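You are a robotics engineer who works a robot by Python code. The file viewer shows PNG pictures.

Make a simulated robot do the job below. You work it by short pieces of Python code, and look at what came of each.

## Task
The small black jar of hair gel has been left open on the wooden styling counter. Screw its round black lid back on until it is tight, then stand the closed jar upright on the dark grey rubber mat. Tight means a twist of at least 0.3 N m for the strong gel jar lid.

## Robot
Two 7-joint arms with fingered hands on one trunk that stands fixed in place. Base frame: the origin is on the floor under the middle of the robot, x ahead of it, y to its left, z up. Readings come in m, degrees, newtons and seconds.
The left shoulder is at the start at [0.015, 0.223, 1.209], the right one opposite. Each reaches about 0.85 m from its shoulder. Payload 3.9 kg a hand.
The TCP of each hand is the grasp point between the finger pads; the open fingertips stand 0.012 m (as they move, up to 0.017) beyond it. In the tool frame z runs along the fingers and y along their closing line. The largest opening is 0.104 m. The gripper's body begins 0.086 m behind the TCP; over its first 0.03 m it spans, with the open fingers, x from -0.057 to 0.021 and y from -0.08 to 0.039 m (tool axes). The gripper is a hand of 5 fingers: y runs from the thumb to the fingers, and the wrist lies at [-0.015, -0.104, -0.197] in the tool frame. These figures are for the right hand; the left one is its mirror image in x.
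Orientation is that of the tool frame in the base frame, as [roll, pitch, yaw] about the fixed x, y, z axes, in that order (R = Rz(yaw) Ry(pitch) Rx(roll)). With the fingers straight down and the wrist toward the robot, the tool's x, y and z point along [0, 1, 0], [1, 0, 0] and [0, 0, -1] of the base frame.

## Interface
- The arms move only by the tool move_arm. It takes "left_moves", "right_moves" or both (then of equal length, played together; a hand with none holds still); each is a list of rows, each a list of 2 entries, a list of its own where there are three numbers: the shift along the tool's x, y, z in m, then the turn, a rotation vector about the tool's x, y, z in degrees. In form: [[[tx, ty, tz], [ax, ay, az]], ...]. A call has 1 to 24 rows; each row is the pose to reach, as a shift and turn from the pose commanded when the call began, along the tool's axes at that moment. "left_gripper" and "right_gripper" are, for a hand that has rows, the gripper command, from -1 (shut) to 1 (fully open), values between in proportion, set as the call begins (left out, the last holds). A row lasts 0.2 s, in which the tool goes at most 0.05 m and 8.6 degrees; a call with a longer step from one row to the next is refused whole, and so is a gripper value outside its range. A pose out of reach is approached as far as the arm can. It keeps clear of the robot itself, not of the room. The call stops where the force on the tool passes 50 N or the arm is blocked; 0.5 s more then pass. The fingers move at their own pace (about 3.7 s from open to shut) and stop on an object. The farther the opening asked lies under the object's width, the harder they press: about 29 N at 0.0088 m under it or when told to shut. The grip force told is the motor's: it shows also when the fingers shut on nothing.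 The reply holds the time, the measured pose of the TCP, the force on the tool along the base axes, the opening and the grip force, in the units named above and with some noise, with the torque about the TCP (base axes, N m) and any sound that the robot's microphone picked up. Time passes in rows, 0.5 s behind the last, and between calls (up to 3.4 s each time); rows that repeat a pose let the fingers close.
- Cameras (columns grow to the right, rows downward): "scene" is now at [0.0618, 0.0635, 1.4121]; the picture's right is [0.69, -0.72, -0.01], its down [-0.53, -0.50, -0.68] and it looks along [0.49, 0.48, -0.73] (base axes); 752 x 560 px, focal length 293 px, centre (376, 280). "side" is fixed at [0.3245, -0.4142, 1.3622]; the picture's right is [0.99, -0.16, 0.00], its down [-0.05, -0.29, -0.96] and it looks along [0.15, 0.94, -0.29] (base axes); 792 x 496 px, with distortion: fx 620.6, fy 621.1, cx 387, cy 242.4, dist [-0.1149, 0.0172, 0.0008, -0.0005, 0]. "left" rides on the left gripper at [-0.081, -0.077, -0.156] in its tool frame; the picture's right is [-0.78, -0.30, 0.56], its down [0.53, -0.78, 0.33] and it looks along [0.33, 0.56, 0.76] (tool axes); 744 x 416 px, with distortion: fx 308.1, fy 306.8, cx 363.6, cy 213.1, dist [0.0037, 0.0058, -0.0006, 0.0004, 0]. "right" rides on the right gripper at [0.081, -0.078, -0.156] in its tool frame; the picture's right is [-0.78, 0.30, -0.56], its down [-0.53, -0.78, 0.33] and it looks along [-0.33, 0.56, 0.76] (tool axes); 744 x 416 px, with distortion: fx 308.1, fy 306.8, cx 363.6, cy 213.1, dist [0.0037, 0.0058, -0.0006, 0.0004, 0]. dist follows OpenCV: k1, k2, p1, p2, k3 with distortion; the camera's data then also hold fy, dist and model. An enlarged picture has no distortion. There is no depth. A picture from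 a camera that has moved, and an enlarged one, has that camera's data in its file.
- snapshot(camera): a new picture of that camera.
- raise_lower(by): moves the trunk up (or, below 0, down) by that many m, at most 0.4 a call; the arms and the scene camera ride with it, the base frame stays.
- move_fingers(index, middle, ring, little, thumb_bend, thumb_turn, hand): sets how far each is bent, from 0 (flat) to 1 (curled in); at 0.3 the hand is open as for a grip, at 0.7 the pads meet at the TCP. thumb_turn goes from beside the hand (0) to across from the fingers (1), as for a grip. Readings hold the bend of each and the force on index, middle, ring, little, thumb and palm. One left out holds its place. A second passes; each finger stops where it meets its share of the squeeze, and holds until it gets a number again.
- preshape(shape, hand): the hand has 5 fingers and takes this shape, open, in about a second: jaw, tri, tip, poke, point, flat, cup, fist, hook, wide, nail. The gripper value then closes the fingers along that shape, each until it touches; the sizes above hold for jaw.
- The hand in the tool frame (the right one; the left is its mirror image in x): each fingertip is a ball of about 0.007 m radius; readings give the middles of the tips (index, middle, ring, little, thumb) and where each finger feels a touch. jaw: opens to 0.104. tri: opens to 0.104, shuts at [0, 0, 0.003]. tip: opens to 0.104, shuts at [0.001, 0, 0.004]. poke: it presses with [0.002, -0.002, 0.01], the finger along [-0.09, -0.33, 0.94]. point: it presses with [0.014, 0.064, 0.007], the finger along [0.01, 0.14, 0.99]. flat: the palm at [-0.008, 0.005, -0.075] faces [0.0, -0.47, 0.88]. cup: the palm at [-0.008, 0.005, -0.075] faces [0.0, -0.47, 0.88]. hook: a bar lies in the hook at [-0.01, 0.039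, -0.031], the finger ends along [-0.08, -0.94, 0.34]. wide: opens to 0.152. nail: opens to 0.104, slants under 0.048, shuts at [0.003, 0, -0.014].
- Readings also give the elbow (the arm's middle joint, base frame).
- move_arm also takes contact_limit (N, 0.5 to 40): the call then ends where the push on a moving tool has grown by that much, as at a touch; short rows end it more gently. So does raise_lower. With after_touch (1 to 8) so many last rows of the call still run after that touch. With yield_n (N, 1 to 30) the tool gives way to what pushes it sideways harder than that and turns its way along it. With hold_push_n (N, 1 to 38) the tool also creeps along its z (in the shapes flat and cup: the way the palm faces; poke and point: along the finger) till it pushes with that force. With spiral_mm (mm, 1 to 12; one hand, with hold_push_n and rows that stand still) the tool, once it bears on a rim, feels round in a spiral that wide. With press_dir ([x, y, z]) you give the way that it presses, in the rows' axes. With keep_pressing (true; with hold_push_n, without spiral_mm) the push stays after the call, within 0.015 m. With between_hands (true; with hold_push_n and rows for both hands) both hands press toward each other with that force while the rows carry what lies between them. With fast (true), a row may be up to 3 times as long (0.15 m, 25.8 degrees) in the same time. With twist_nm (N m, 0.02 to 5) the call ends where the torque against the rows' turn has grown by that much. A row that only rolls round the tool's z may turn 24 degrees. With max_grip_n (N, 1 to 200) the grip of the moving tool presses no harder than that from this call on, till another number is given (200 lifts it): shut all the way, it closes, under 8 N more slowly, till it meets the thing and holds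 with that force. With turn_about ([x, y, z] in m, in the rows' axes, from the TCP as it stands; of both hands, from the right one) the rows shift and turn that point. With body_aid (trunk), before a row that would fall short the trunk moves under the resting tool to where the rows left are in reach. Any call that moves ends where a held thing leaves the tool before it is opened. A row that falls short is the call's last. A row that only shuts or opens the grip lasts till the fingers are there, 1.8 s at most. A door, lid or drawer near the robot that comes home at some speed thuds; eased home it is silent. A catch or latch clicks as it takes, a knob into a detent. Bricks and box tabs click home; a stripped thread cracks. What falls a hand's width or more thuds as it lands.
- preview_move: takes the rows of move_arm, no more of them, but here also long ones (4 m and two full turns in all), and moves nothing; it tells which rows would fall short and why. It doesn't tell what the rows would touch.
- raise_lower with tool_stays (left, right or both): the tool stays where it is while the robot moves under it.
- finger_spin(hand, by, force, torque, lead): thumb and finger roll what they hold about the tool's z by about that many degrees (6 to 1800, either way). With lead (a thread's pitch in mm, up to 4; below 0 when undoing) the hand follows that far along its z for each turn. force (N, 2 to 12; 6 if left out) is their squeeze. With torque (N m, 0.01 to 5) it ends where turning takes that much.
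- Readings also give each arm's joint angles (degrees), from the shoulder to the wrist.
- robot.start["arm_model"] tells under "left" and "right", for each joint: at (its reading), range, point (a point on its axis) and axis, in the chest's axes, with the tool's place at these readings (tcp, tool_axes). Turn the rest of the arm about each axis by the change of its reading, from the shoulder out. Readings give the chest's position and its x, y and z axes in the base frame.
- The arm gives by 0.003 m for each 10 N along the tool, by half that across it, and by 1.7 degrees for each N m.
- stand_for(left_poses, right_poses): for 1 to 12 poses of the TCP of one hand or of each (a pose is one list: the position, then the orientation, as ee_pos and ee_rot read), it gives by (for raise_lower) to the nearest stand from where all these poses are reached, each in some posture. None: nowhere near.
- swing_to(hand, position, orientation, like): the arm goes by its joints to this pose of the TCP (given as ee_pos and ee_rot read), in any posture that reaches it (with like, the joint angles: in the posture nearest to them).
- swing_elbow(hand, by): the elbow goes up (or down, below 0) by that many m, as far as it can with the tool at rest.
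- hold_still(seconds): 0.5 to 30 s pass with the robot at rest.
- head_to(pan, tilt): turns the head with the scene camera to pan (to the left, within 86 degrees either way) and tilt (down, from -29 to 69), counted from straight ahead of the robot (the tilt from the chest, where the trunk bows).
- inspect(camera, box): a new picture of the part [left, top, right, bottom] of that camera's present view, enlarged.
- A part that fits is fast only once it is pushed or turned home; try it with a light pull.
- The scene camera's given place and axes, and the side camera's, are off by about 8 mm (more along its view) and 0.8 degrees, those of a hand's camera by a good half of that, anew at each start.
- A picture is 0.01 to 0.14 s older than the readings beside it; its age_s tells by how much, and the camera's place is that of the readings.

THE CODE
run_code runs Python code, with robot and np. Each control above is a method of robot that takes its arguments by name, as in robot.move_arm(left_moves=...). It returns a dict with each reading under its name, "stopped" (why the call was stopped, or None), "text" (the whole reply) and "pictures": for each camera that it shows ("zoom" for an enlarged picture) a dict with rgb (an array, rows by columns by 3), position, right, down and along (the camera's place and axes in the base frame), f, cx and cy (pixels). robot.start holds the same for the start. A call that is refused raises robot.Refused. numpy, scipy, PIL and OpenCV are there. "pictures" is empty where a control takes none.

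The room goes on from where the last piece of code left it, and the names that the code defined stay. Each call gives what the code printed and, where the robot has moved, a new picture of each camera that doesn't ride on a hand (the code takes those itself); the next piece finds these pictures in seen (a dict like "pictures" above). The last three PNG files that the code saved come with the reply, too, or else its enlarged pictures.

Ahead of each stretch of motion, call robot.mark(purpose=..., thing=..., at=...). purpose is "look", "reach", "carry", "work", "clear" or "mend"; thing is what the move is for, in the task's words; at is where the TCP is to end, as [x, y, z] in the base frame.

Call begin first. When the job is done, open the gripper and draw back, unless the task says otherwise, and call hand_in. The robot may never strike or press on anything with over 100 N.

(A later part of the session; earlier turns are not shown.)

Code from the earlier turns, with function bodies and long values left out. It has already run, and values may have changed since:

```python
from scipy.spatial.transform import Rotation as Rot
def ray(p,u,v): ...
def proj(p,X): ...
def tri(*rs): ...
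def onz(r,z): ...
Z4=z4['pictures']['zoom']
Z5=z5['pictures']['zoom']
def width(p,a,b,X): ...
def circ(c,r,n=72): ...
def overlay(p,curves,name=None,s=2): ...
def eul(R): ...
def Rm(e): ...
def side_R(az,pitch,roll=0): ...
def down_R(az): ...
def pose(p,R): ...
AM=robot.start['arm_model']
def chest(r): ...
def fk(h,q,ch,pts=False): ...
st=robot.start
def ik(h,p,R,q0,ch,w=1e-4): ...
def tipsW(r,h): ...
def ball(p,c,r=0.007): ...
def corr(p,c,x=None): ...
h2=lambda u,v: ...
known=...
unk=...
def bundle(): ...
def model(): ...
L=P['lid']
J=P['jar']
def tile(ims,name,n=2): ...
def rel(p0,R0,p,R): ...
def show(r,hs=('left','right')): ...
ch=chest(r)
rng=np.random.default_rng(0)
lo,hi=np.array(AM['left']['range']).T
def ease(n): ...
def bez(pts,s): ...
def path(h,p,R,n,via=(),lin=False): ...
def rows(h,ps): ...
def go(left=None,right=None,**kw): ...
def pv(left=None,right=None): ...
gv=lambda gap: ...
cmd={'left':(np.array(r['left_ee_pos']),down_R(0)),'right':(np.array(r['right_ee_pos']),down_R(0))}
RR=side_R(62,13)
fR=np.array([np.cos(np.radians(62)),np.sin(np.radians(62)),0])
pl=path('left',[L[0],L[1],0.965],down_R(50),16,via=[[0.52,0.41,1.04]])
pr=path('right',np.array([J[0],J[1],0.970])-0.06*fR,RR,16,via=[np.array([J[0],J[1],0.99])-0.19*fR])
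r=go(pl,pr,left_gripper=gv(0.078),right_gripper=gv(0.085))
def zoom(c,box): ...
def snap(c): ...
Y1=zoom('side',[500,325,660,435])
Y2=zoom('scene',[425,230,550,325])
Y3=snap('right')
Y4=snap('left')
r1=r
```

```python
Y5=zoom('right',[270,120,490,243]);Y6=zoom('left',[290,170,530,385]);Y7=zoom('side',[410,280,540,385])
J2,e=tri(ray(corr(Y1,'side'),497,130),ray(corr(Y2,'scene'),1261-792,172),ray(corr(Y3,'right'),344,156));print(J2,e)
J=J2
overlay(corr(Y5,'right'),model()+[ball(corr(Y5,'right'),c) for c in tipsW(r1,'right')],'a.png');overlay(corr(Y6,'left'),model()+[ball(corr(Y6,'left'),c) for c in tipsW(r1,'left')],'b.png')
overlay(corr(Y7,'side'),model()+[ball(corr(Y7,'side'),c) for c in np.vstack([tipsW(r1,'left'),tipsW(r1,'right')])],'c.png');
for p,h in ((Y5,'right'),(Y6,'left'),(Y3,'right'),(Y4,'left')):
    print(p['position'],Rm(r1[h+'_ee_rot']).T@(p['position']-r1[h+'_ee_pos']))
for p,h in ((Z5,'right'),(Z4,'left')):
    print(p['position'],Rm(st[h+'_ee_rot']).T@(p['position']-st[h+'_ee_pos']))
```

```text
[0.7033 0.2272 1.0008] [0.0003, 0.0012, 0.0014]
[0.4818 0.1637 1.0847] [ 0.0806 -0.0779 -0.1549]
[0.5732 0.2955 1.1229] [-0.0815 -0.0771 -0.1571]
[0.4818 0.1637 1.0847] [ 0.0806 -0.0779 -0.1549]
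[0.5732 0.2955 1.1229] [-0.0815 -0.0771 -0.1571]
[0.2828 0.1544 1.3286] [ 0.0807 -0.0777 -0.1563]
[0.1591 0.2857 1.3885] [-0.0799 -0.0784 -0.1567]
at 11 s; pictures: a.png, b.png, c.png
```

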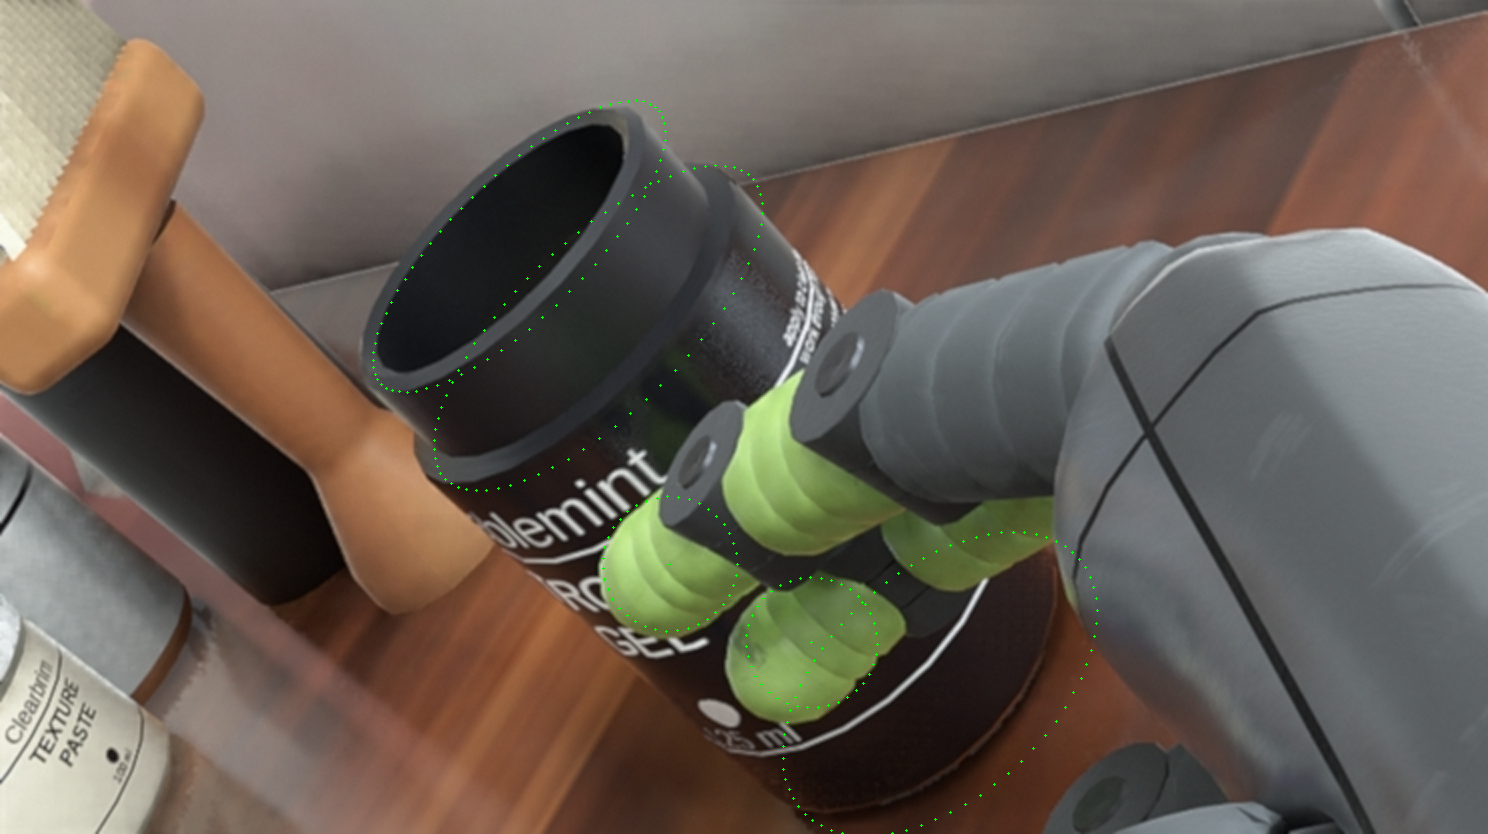

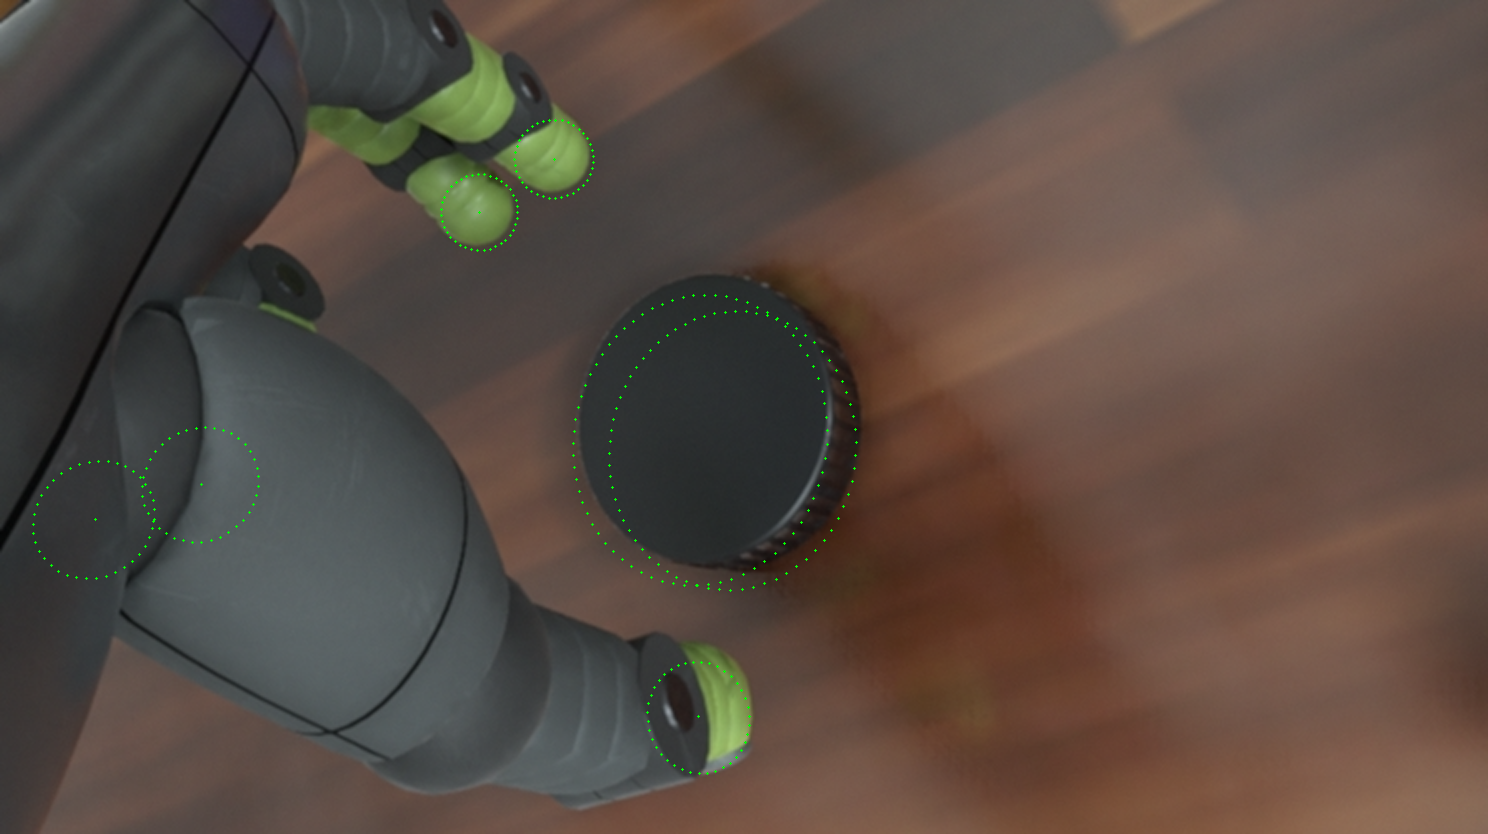

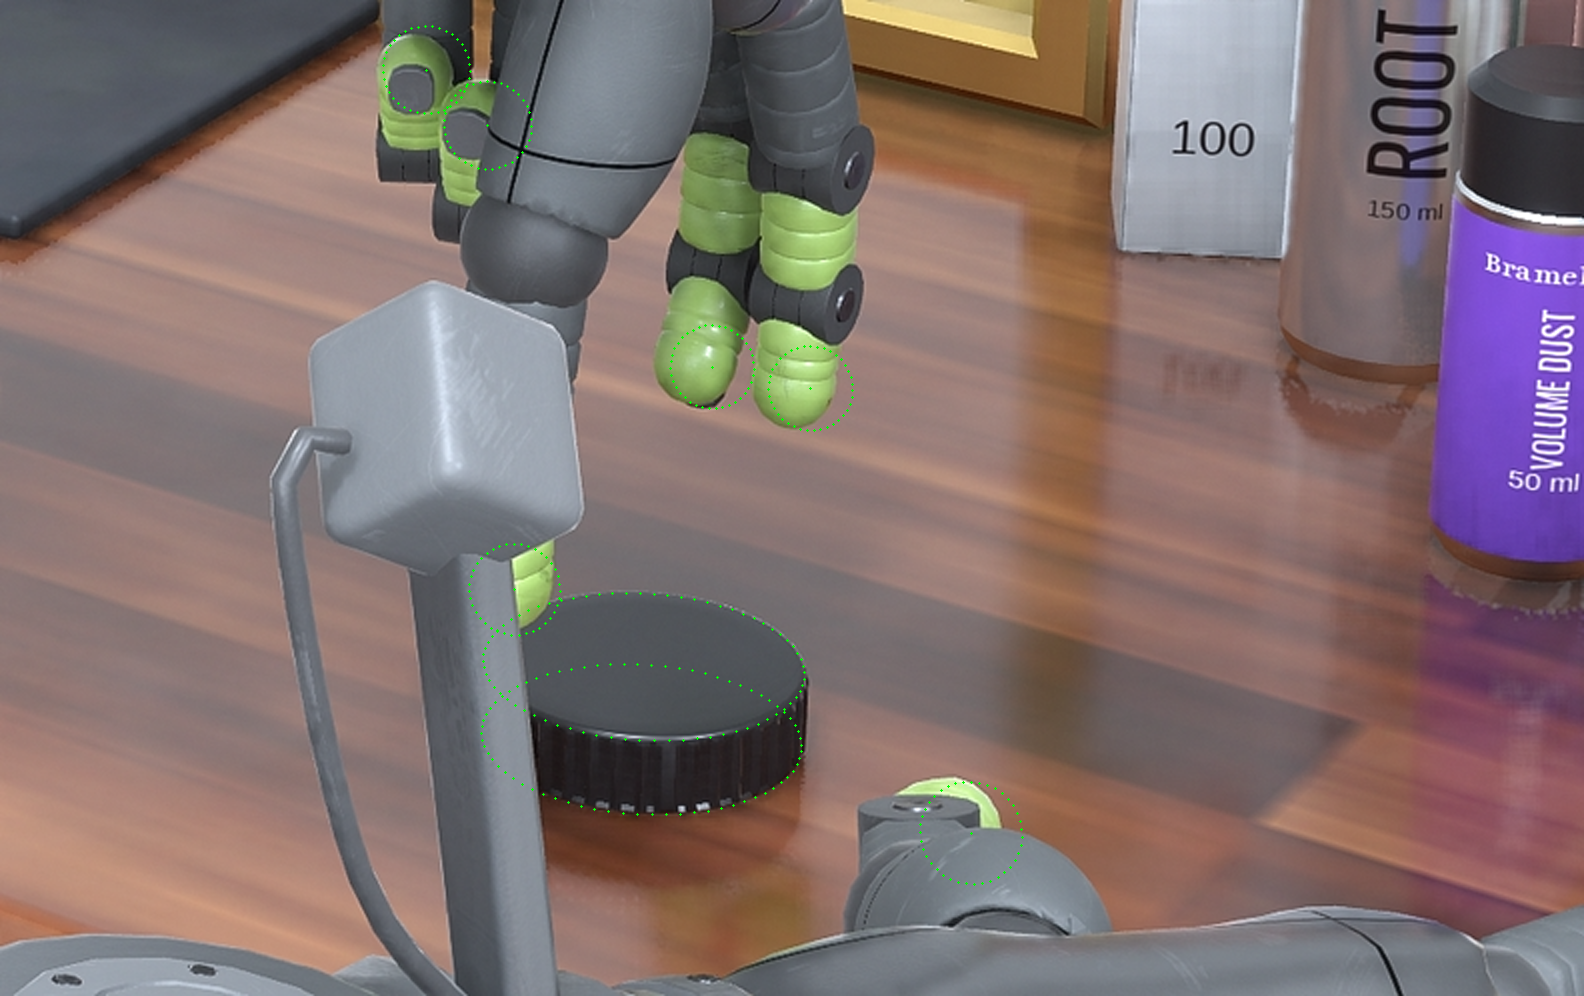

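```python
def shifted(p,c,X,du,dv): return tuple(proj(corr(p,c),X)[0]+[du/2,dv/2])
unk['lid'].append(('left',Y6,shifted(Y6,'left',L,3.5,-22)))
unk['jar2']=[('side',Y1,(497,130)),('scene',Y2,(469,172)),('right',Y5,shifted(Y5,'right',J,-15,2))]
unk['wood']+= [('left',Y6,h2(1130,42)),('side',Y7,h2(1255,822))]
tl,tr=tipsW(r1,'left'),tipsW(r1,'right')
known+=[('side',Y7,h2(795,386),tl[0]),('side',Y7,h2(695,366),tl[1]),('side',Y7,h2(950,826),tr[4]),('left',Y6,h2(555,156),tl[0]),('left',Y6,h2(477,209),tl[1]),('right',Y5,h2(668,567),tr[0]),('right',Y5,h2(793,657),tr[1])]
P=bundle();L=P['lid'];J=P['jar2']
for n in ('lid','jar2','wood'): print(n,tri(*[ray(corr(p,c),*u) for c,p,u in unk[n]]))
print(onz(ray(corr(Y6,'left'),*unk['lid'][-1][2]),L[2]),onz(ray(corr(Y5,'right'),*unk['jar2'][-1][2]),J[2]))
for az,pit in [(40,13),(50,13),(60,13)]:
    R_=side_R(az,pit);pr=np.array([J[0],J[1],0.963])
    lm=[rel(*cmd['left'],[L[0],L[1],0.93],down_R(50)),rel(*cmd['left'],[L[0],L[1],1.03],down_R(50)),rel(*cmd['left'],[J[0],J[1],1.025],down_R(40))]+[rel(*cmd['left'],[J[0],J[1],1.005],down_R(a)) for a in (50,40,30,20,10,0,-10,-20,-30,-40,-50,-60,-70)]
    rm=[rel(*cmd['right'],pr-0.07*R_[:,2],R_)]+[rel(*cmd['right'],pr,R_)]*(len(lm)-1)
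    print(az,pit,robot.preview_move(left_moves=lm,right_moves=rm)['text'])
```

```text
scene [ 3.5309 -3.2087 14.544 ] [-0.564   0.2976 -0.6944]
side [ -1.5216  -2.3223 -16.0756] [-0.0501 -0.101   0.1454]
left [ 0.6486 -2.6573  2.8185] [-0.1733 -0.2856  0.2965]
right [ 0.2999  0.1523 -1.6853] [0.2815 0.1982 0.5003]
lid [0.5662 0.4107 0.9254] [0.0007 0.001  0.0013]
jar [0.6443 0.2991 0.9998] [0.0014 0.0011 0.0014]
mfr [0.4985 0.6344 0.9167] [0.0015 0.0025 0.0019]
mbr [0.5982 0.7453 0.9168] [0.0021 0.0038 0.002 ]
mfl [0.2257 0.8835 0.9166] [0.0016 0.0048 0.0021]
floor [ 0.6268  0.2535 -0.0001] [0.0043 0.003  0.0096]
corner [0.7376 0.0904 0.9116] [0.002  0.0016 0.0016]
knob [0.6219 0.2102 0.78  ] [0.0059 0.0015 0.008 ]
knob2 [0.7667 0.0669 1.0814] [0.0026 0.0019 0.0018]
wood [0.6571 0.3665 0.912 ] [0.001  0.0011 0.0015]
jar2 [0.7076 0.2284 0.9997] [0.0019 0.0009 0.001 ]
cost 19.20352074890891 1.7861777245192372
lid (array([0.5661, 0.4106, 0.9255]), [0.0004, 0.0002, 0.0005, 0.0003, 0.0002])
jar2 (array([0.7075, 0.2282, 0.9996]), [0.0001, 0.0009, 0.0009])
wood (array([0.6566, 0.3663, 0.9125]), [0.0005, 0.0004, 0.0005, 0.0004, 0.0006])
[0.5662 0.4108 0.9254] [0.7088 0.2293 0.9997]
40 13 left hand would fall short: row 3, 4, 5, 6, 7, 8, 9, 10, 11, 12, 13, 14, 15, 16 (row 3: joint 2 at its end (1 is at the shoulder); short by 0.078 m and 3.0 degrees; no clear posture reaches the last pose from here; it does with the tool turned by [10.0, -28.0, 0.0] degrees about the base axes; with body_aid the robot looks for a place from which the rows are in reach)
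left fingertips at the last pose, as now bent (base frame): [[0.713, 0.181, 1.002], [0.73, 0.187, 1.002], [0.727, 0.242, 1.061], [0.737, 0.247, 1.068], [0.69, 0.271, 1.003]]
right fingertips at the last pose, as now bent (base frame): [[0.744, 0.193, 0.972], [0.742, 0.189, 0.954], [0.658, 0.194, 0.952], [0.65, 0.189, 0.942], [0.678, 0.267, 0.963]]
50 13 left hand would fall short: row 3, 4, 5, 6, 7, 8, 9, 10, 11, 12, 13, 14, 15, 16 (row 3: joint 2 at its end (1 is at the shoulder); short by 0.078 m and 3.0 degrees; no clear posture reaches the last pose from here; it does with the tool turned by [10.0, -28.0, 0.0] degrees about the base axes; with body_aid the robot looks for a place from which the rows are in reach)
left fingertips at the last pose, as now bent (base frame): [[0.713, 0.181, 1.002], [0.73, 0.187, 1.002], [0.727, 0.242, 1.061], [0.737, 0.247, 1.068], [0.69, 0.271, 1.003]]
right fingertips at the last pose, as now bent (base frame): [[0.75, 0.2, 0.972], [0.748, 0.196, 0.954], [0.665, 0.186, 0.952], [0.658, 0.179, 0.942], [0.672, 0.261, 0.963]]
60 13 left hand would fall short: row 3, 4, 5, 6, 7, 8, 9, 10, 11, 12, 13, 14, 15, 16 (row 3: joint 2 at its end (1 is at the shoulder); short by 0.078 m and 3.0 degrees; no clear posture reaches the last pose from here; it does with the tool turned by [10.0, -28.0, 0.0] degrees about the base axes; with body_aid the robot looks for a place from which the rows are in reach)
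left fingertips at the last pose, as now bent (base frame): [[0.713, 0.181, 1.002], [0.73, 0.187, 1.002], [0.727, 0.242, 1.061], [0.737, 0.247, 1.068], [0.69, 0.271, 1.003]]
right fingertips at the last pose, as now bent (base frame): [[0.754, 0.207, 0.972], [0.752, 0.203, 0.954], [0.672, 0.179, 0.952], [0.667, 0.171, 0.942], [0.666, 0.254, 0.963]]
at 11 s; pictures: scene, side
```

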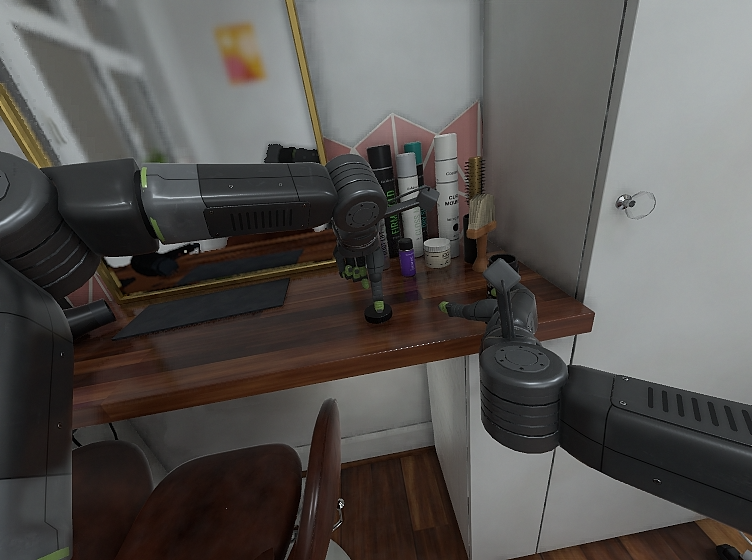

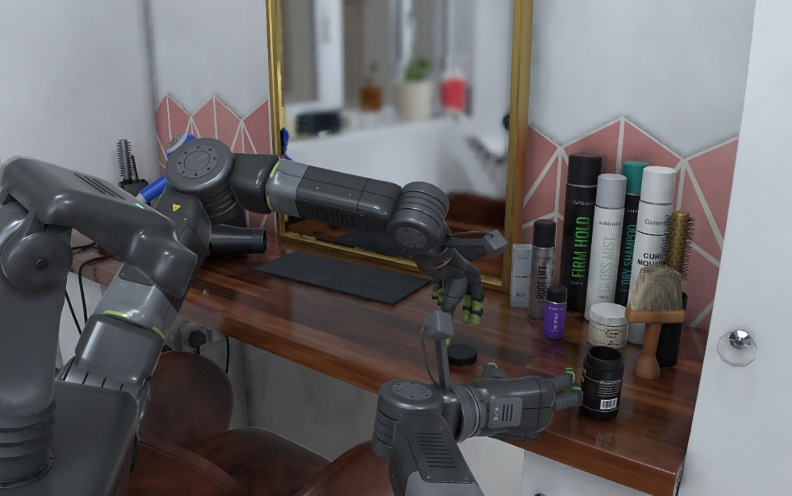

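```python
zt=0.9122;J=np.array([0.7082,0.2288,0.9997])
angs=list(range(80,-101,-10))
for W in [(0.64,0.30),(0.62,0.30),(0.62,0.32),(0.60,0.32),(0.60,0.34),(0.58,0.34)]:
  for a0 in (50,60,70):
    R_=side_R(55,13);pr=np.array([J[0],J[1],0.962])
    lm=[rel(*cmd['left'],[L[0],L[1],0.93],down_R(a0)),rel(*cmd['left'],[L[0],L[1],1.025],down_R(a0)),rel(*cmd['left'],[*W,1.025],down_R(a0))]+[rel(*cmd['left'],[*W,1.005],down_R(a)) for a in range(a0,-101,-10)]
    rm=[rel(*cmd['right'],pr,R_)]+[rel(*cmd['right'],[*W,.962],side_R(65,13))]*(len(lm)-1)
    t=robot.preview_move(left_moves=lm,right_moves=rm)['text']
    print(W,a0,len(lm),[l[:150] for l in t.split('\n') if 'fingertips' not in l])
```

```text
(0.64, 0.3) 50 19 ['left hand would fall short: row 18, 19 (row 18: joint 2 at its end (1 is at the shoulder); short by 0.002 m and 12.0 degrees; no clear posture reaches']
(0.64, 0.3) 60 20 ['left hand would fall short: row 3, 19, 20 (row 3: joint 2, 6 at its end (1 is at the shoulder); short by 0.008 m and 0.0 degrees; no clear posture rea']
(0.64, 0.3) 70 21 ['left hand would fall short: row 3, 4, 5, 20, 21 (row 3: joint 2, 6 at its end (1 is at the shoulder); short by 0.028 m and 0.0 degrees; no clear postu']
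(0.62, 0.3) 50 19 ['left hand would fall short: row 19 (row 19: joint 2 at its end (1 is at the shoulder); short by 0.002 m and 11.0 degrees; no clear posture reaches the']
(0.62, 0.3) 60 20 ['left hand would fall short: row 20 (row 20: joint 2 at its end (1 is at the shoulder); short by 0.002 m and 11.0 degrees; no clear posture reaches the']
(0.62, 0.3) 70 21 ['left hand would fall short: row 3, 21 (row 3: joint 2, 6 at its end (1 is at the shoulder); short by 0.011 m and 0.0 degrees; no clear posture reaches']
(0.62, 0.32) 50 19 ['left hand would fall short: row 19 (row 19: joint 2 at its end (1 is at the shoulder); short by 0.002 m and 11.0 degrees; no clear posture reaches the']
(0.62, 0.32) 60 20 ['left hand would fall short: row 20 (row 20: joint 2 at its end (1 is at the shoulder); short by 0.002 m and 11.0 degrees; no clear posture reaches the']
(0.62, 0.32) 70 21 ['left hand would fall short: row 21 (row 21: joint 2 at its end (1 is at the shoulder); short by 0.002 m and 11.0 degrees; no clear posture reaches the']
(0.6, 0.32) 50 19 ['every row is in reach']
(0.6, 0.32) 60 20 ['every row is in reach']
(0.6, 0.32) 70 21 ['every row is in reach']
(0.6, 0.34) 50 19 ['every row is in reach']
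(0.6, 0.34) 60 20 ['every row is in reach']
(0.6, 0.34) 70 21 ['every row is in reach']
(0.58, 0.34) 50 19 ['every row is in reach']
(0.58, 0.34) 60 20 ['every row is in reach']
(0.58, 0.34) 70 21 ['every row is in reach']
at 11 s; pictures: scene, side
```

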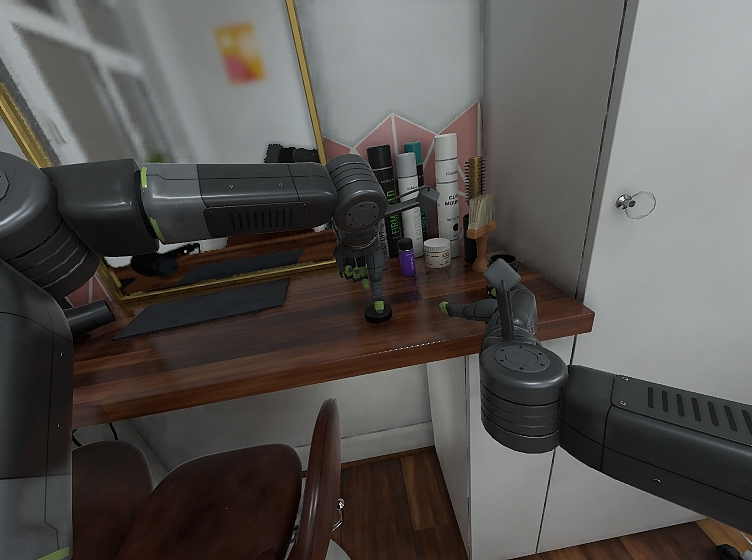

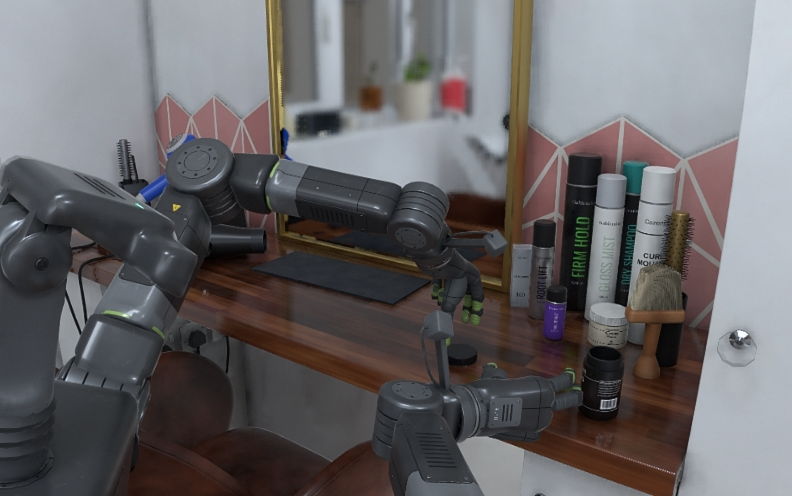

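```python
import re,json
def ptips(h,row):
    t=robot.preview_move(**{h+'_moves':[row]})['text']
    l=[l for l in t.split('\n') if l.startswith(h+' fingertips')][0]
    return np.array(json.loads(l[l.index('[['):]))
def sync(h):
    T0=ptips(h,[[0,0,0],[0,0,0]])
    Ts=[ptips(h,[[0,0,0],a]) for a in ([180,0,0],[0,180,0],[0,0,180])]
    p=np.mean([T0]+Ts,axis=(0,1))
    A=np.stack([(ptips(h,[list(map(float,e)),[0,0,0]])-T0).mean(0) for e in np.eye(3)],1)
    U,_,V=np.linalg.svd(A);cmd[h]=(p,U@V);print('cmd',h,p,eul(U@V))
sync('left');sync('right')
RR=side_R(52,13);fR=np.array([np.cos(np.radians(52)),np.sin(np.radians(52)),0])
pg=np.array([J[0],J[1],0.962])-0.004*fR
p0=cmd['right'][0]
pr=path('right',pg,RR,14,via=[p0+[0.0,-0.045,0.002],pg-0.095*fR+[0,0,.008]])
hp=np.array([[0.009,0.049,0.004],[-0.009,0.05,0.004],[0.01,0.058,-0.012],[-0.01,0.064,-0.014],[0.01,0.056,-0.035],[-0.01,0.066,-0.035],[0,-0.05,0.003],[0,-0.048,-0.02],[-0.028,0.03,-0.03],[-0.028,0.005,-0.04]])
for p,R in [cmd['right']]+pr:
    Wp=hp@R.T+p;print(p,((np.linalg.norm(Wp[:,:2]-J[:2],axis=1)-.0255-.008)*1000).round())
pl=path('left',[L[0],L[1],0.9265],down_R(70),14,via=[[L[0],L[1],0.96]])
pv(pl,pr)
```

```text
cmd left [0.5615 0.4073 0.966 ] [-179.9956    0.0037  139.9648]
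cmd right [0.6132 0.243  0.971 ] [-179.9977  -76.9842   61.9711]
[0.6132 0.243  0.971 ] [ 16.  17.  19.  21.  39.  39. 110. 114.  57.  82.]
[0.6133 0.238  0.9712] [ 16.  18.  22.  25.  42.  43. 108. 114.  59.  83.]
[0.614  0.2308 0.9714] [ 18.  20.  25.  29.  47.  48. 106. 112.  62.  85.]
[0.6157 0.2222 0.9716] [ 20.  23.  30.  35.  52.  55. 103. 110.  65.  87.]
[0.6186 0.2127 0.9716] [ 23.  27.  36.  42.  58.  62.  98. 108.  69.  89.]
[0.6232 0.2034 0.9714] [ 27.  31.  42.  48.  64.  69.  93. 104.  72.  90.]
[0.6295 0.1953 0.971 ] [31. 35. 47. 54. 69. 74. 86. 98. 74. 90.]
[0.6375 0.1894 0.9702] [33. 37. 50. 58. 72. 78. 78. 92. 74. 88.]
[0.6471 0.1865 0.9693] [33. 38. 51. 59. 72. 79. 68. 83. 71. 83.]
[0.6577 0.1873 0.9681] [32. 36. 49. 58. 69. 77. 57. 72. 66. 75.]
[0.6689 0.1916 0.9668] [28. 31. 45. 54. 63. 72. 45. 60. 57. 65.]
[0.6801 0.199  0.9654] [23. 26. 40. 48. 55. 65. 33. 47. 47. 52.]
[0.6905 0.2083 0.964 ] [18. 21. 34. 42. 47. 57. 24. 35. 35. 39.]
[0.6993 0.2178 0.9629] [16. 18. 29. 37. 39. 49. 18. 25. 24. 26.]
[0.7057 0.2256 0.962 ] [16. 17. 26. 34. 33. 44. 17. 20. 16. 16.]
every row is in reach
left fingertips at the last pose, as now bent (base frame): [[0.59, 0.451, 0.923], [0.573, 0.457, 0.923], [0.54, 0.413, 0.982], [0.529, 0.416, 0.989], [0.55, 0.367, 0.924]]
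right fingertips at the last pose, as now bent (base frame): [[0.748, 0.2, 0.97], [0.746, 0.197, 0.952], [0.664, 0.183, 0.95], [0.657, 0.177, 0.94], [0.668, 0.259, 0.961]]
at 11 s; pictures: scene, side
```

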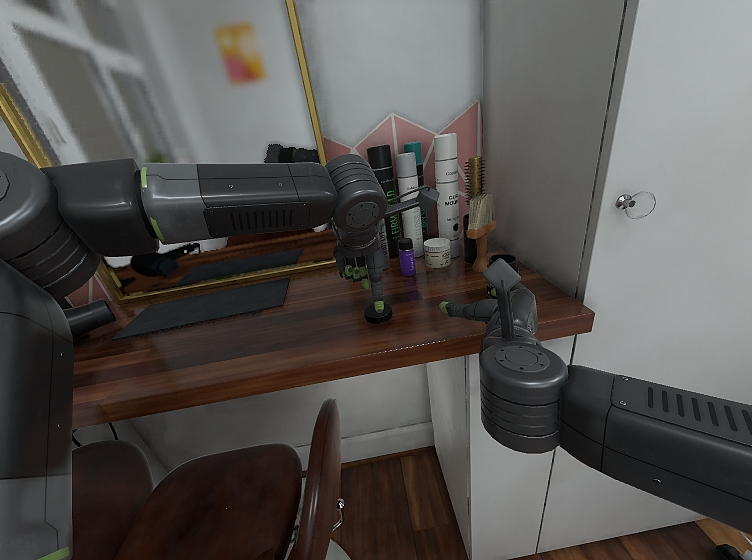

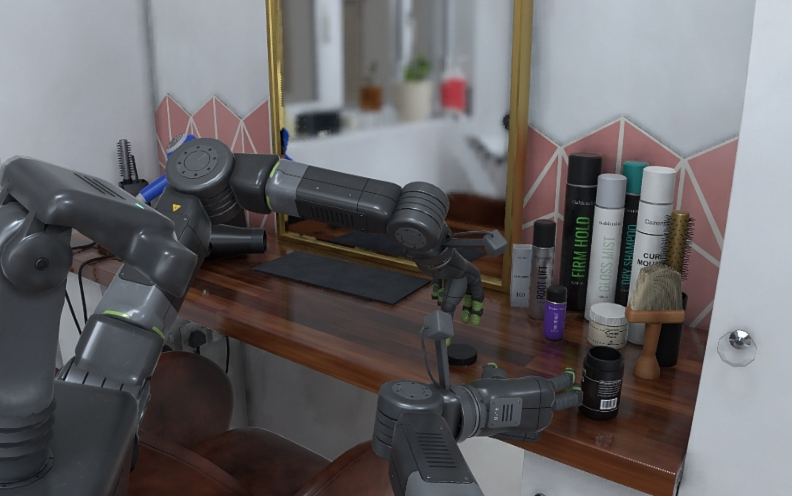

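```python
pr=path('right',pg,RR,10,via=[p0+[0.012,-0.038,0.002],pg-0.08*fR+[0,0,.008]])
pl=path('left',[L[0],L[1],0.9265],down_R(70),10,via=[[L[0],L[1],0.95]])
print(min((np.linalg.norm((hp@R.T+p)[:,:2]-J[:2],axis=1)-.0335).min() for p,R in pr))
robot.mark(purpose='reach',thing='jar of hair gel (right hand) and its lid (left hand)',at=[float(v) for v in pg])
r=go(pl,pr,left_gripper=gv(0.068));show(r);r2=r
print(r['left_fingertips'],r['right_fingertips'])
def ov(p,c,r,extra=None,name=None,s=2):
    q=corr(p,c);return overlay(q,(model() if extra is None else extra)+[ball(q,t) for h in ('left','right') for t in tipsW(r,h)[[0,1,4]]],name,s)
X1=zoom('right',[250,160,490,385]);X2=zoom('left',[270,170,490,385]);X3=zoom('side',[420,310,640,445])
ov(X1,'right',r,name='a.png');ov(X2,'left',r,name='b.png');ov(X3,'side',r,name='c.png');
```

```text
0.014426291739785553
t 13.2 stopped: None
left
  ee_pos=[0.5648, 0.4097, 0.9269]
  ee_rot=[-179.9, 0.1, 159.9]
  contact_force=[0.7, 0.2, 0.0]
  moment=[-0.01, 0.01, 0.0]
  finger_gap=0.0693
  grip_force=0.1
  finger forces=[0.0, 0.1, 0.0, 0.1, 0.1, 0.0]
  joint angles=[-22.8, 135.6, 36.6, 93.5, 87.9, -86.0, 103.3]
  elbow=[0.2432, 0.4435, 1.1714]
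right
  ee_pos=[0.7048, 0.225, 0.9612]
  ee_rot=[179.9, -76.7, 52.3]
  contact_force=[0.6, -0.6, 0.1]
  moment=[-0.03, -0.02, -0.01]
  finger_gap=0.0847
  grip_force=0.1
  finger forces=[0.0, 0.0, 0.0, 0.1, 0.0, 0.0]
  joint angles=[109.5, -8.9, -96.5, 66.3, -163.3, 59.9, -8.7]
  elbow=[0.4014, -0.1499, 1.0136]
{"left joints allow a turn about the tool's z of": [180.0, -50.0], "right joints allow a turn about the tool's z of": [110.0, -20.0], 'trunk travel left (down, up)': [-0.123, 0.268], 'chest position': [0.0459, 0.0013, 1.0005], 'chest axes': [[0.9671, -0.0006, -0.2544], [0.0, 1.0, -0.0021], [0.2544, 0.0021, 0.9671]], 'head pan, tilt': [40.1, 14.0]}
[[-0.008, 0.0405, 0.0048], [0.0081, 0.0412, 0.0043], [0.0252, -0.0076, -0.0549], [0.0361, -0.008, -0.0624], [-0.0002, -0.0419, 0.0032]] [[0.0093, 0.0489, 0.0044], [-0.0091, 0.0504, 0.0034], [-0.0255, -0.0063, -0.0544], [-0.0369, -0.0075, -0.0624], [0.0, -0.0497, 0.0031]]
at 13 s; pictures: scene, side, a.png, b.png, c.png
```

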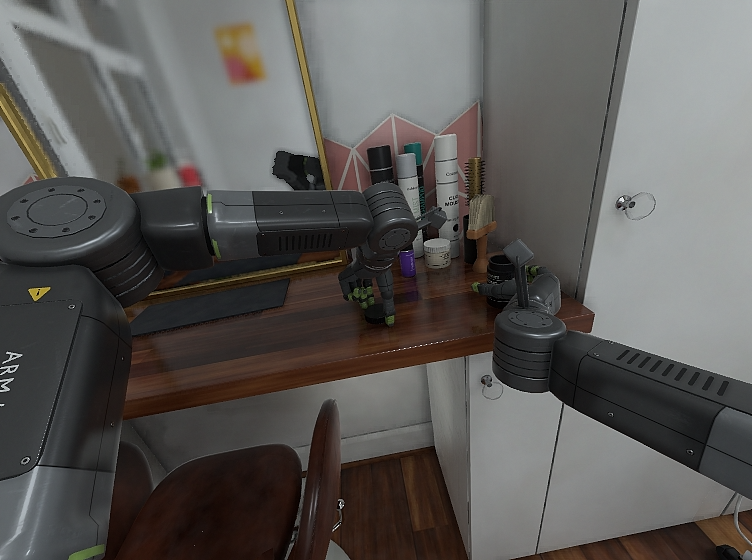

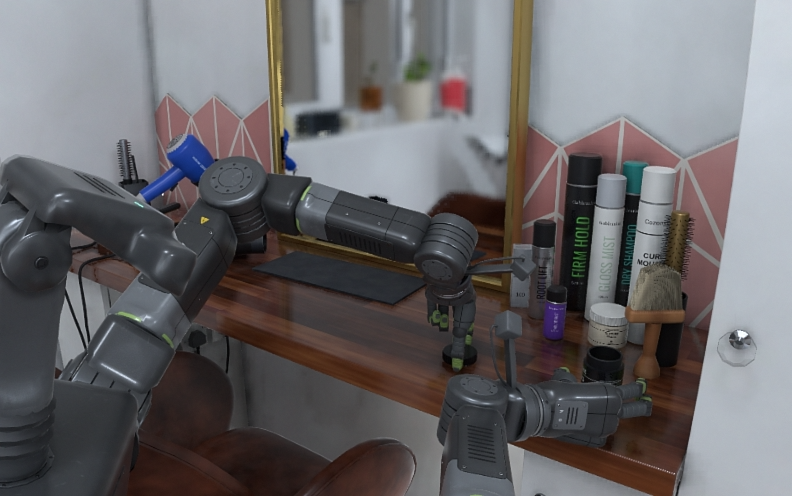

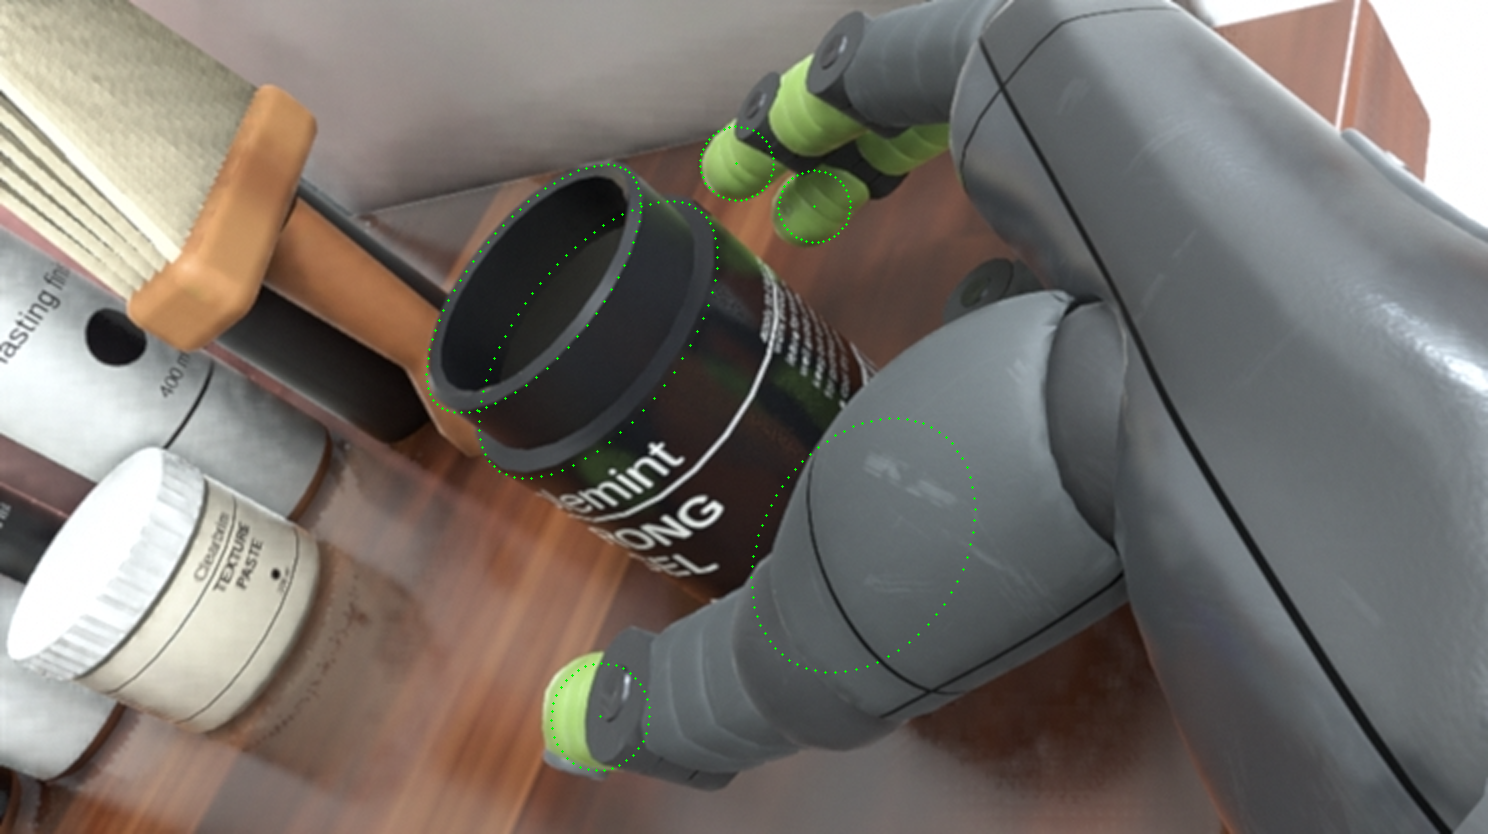

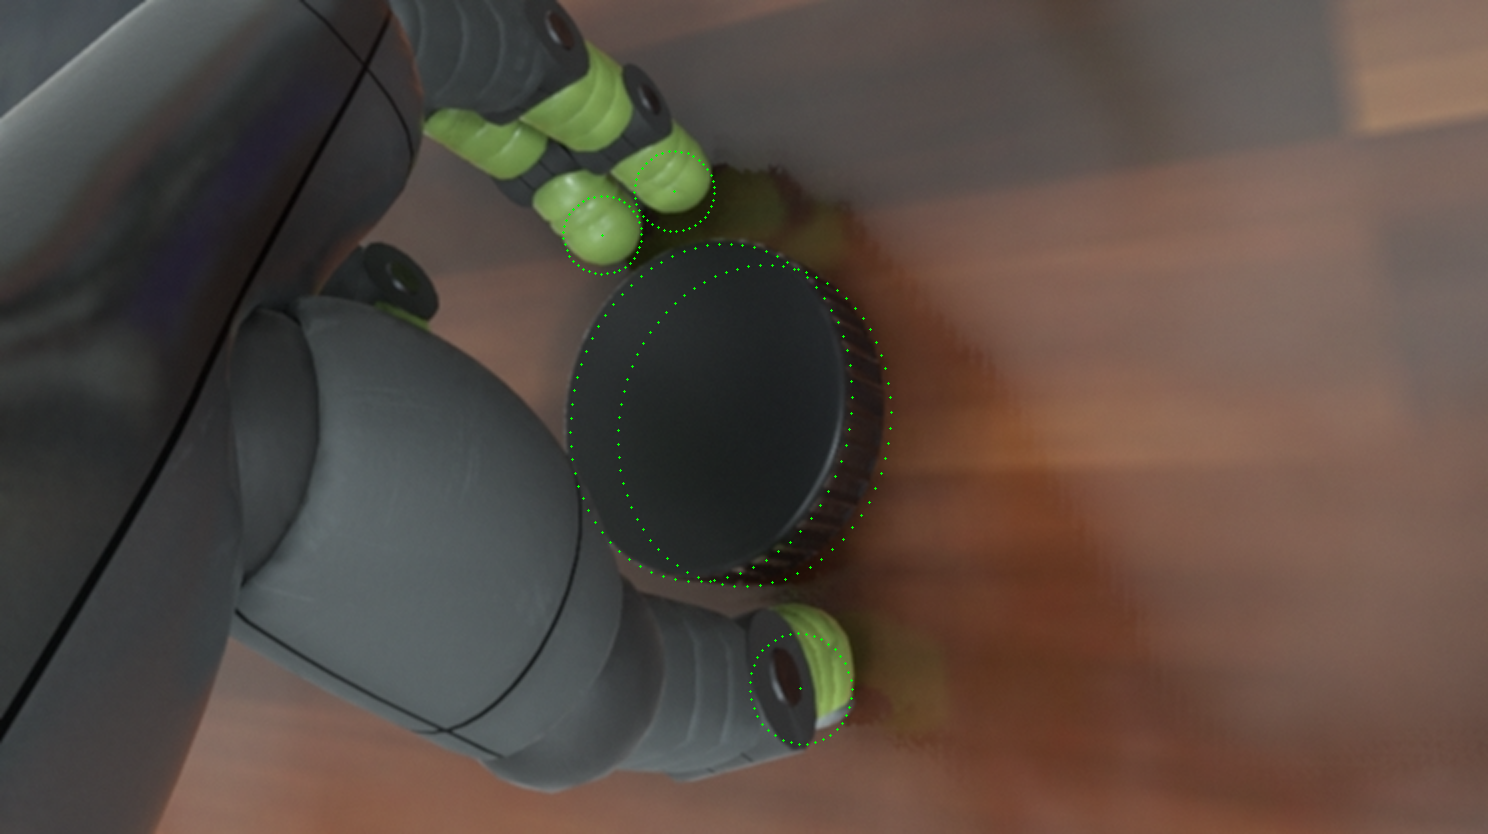

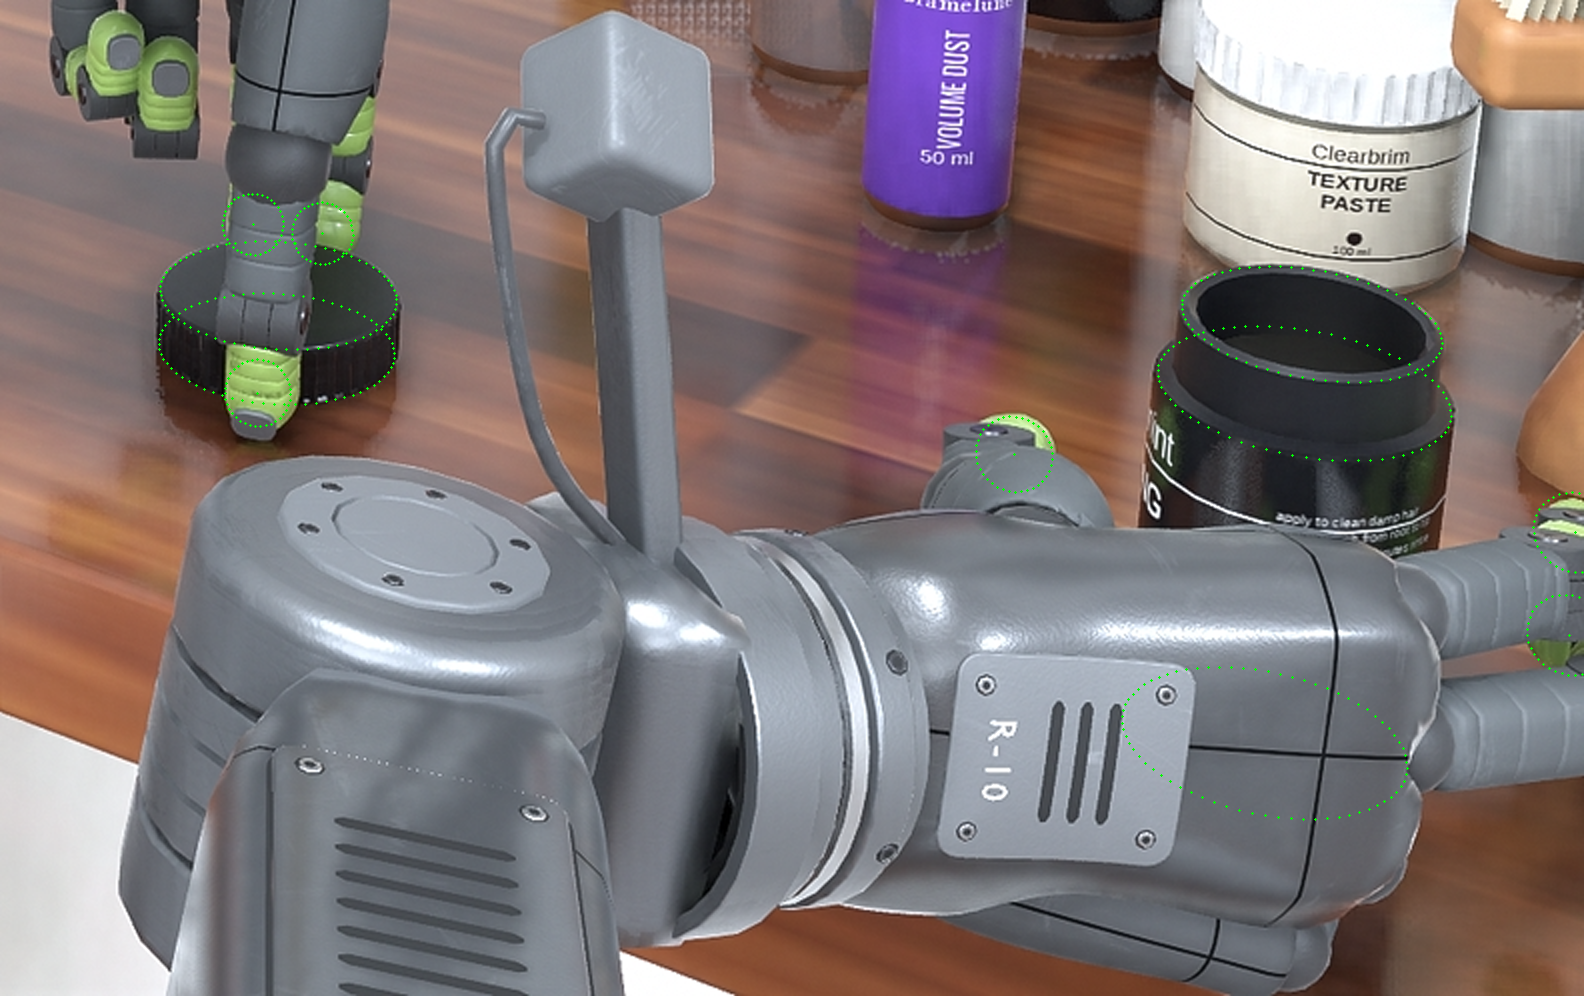

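```python
robot.mark(purpose='reach',thing='jar of hair gel (right hand) and its lid (left hand)',at=[float(L[0]),float(L[1]),0.9247])
pL=np.array([L[0],L[1],0.9247])
r=go([(pL,down_R(70))]*6,[cmd['right']]*6,left_gripper=-1,right_gripper=-1,max_grip_n=20);show(r);r3=r
print(r['left_fingertips'],r['right_fingertips'],{k:v for k,v in r.items() if 'touch' in k})
X1=zoom('right',[250,160,490,385]);X2=zoom('left',[270,170,490,385]);X3=zoom('side',[420,310,640,445])
ov(X1,'right',r,name='a.png');ov(X2,'left',r,name='b.png');ov(X3,'side',r,name='c.png');
```

```text
t 14.8 stopped: None
left
  ee_pos=[0.5654, 0.4097, 0.9248]
  ee_rot=[-179.8, 0.0, 159.8]
  contact_force=[0.2, 0.1, 0.7]
  moment=[0.01, 0.0, 0.01]
  finger_gap=0.0437
  grip_force=19.8
  finger forces=[8.3, 10.0, 0.0, 0.0, 17.3, 0.0]
  joint angles=[-22.9, 135.6, 36.5, 93.5, 87.8, -85.9, 103.4]
  elbow=[0.2416, 0.4407, 1.1715]
right
  ee_pos=[0.705, 0.2251, 0.9612]
  ee_rot=[179.9, -76.7, 52.3]
  contact_force=[-0.4, -1.1, 0.3]
  moment=[-0.01, -0.01, 0.0]
  finger_gap=0.0506
  grip_force=6.6
  finger forces=[0.1, 1.5, 0.0, 0.1, 1.0, 0.0]
  joint angles=[109.5, -9.0, -96.5, 66.3, -163.3, 59.9, -8.7]
  elbow=[0.4023, -0.1537, 1.0152]
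{"left joints allow a turn about the tool's z of": [180.0, -50.0], "right joints allow a turn about the tool's z of": [110.0, -20.0], 'trunk travel left (down, up)': [-0.123, 0.268], 'chest position': [0.0459, 0.0013, 1.0005], 'chest axes': [[0.9671, -0.0006, -0.2544], [0.0001, 1.0, -0.0022], [0.2544, 0.0021, 0.9671]], 'head pan, tilt': [40.1, 14.0]}
[[-0.0086, 0.0278, 0.0039], [0.0094, 0.0279, 0.0038], [0.0255, -0.0065, -0.0588], [0.0353, -0.0075, -0.0641], [-0.0013, -0.032, 0.0031]] [[0.0089, 0.032, 0.0044], [-0.009, 0.0293, 0.0038], [-0.0255, -0.0063, -0.0544], [-0.0369, -0.0075, -0.0624], [-0.0001, -0.0361, 0.0029]] {'left_touch': [[-0.0081, 0.0242, 0.0044], [0.0079, 0.0232, 0.0037], None, None, [-0.0008, -0.027, 0.0031]], 'right_touch': [None, [-0.0095, 0.0231, 0.0052], None, None, [-0.0006, -0.0291, 0.0045]]}
at 15 s; pictures: scene, side, a.png, b.png, c.png
```

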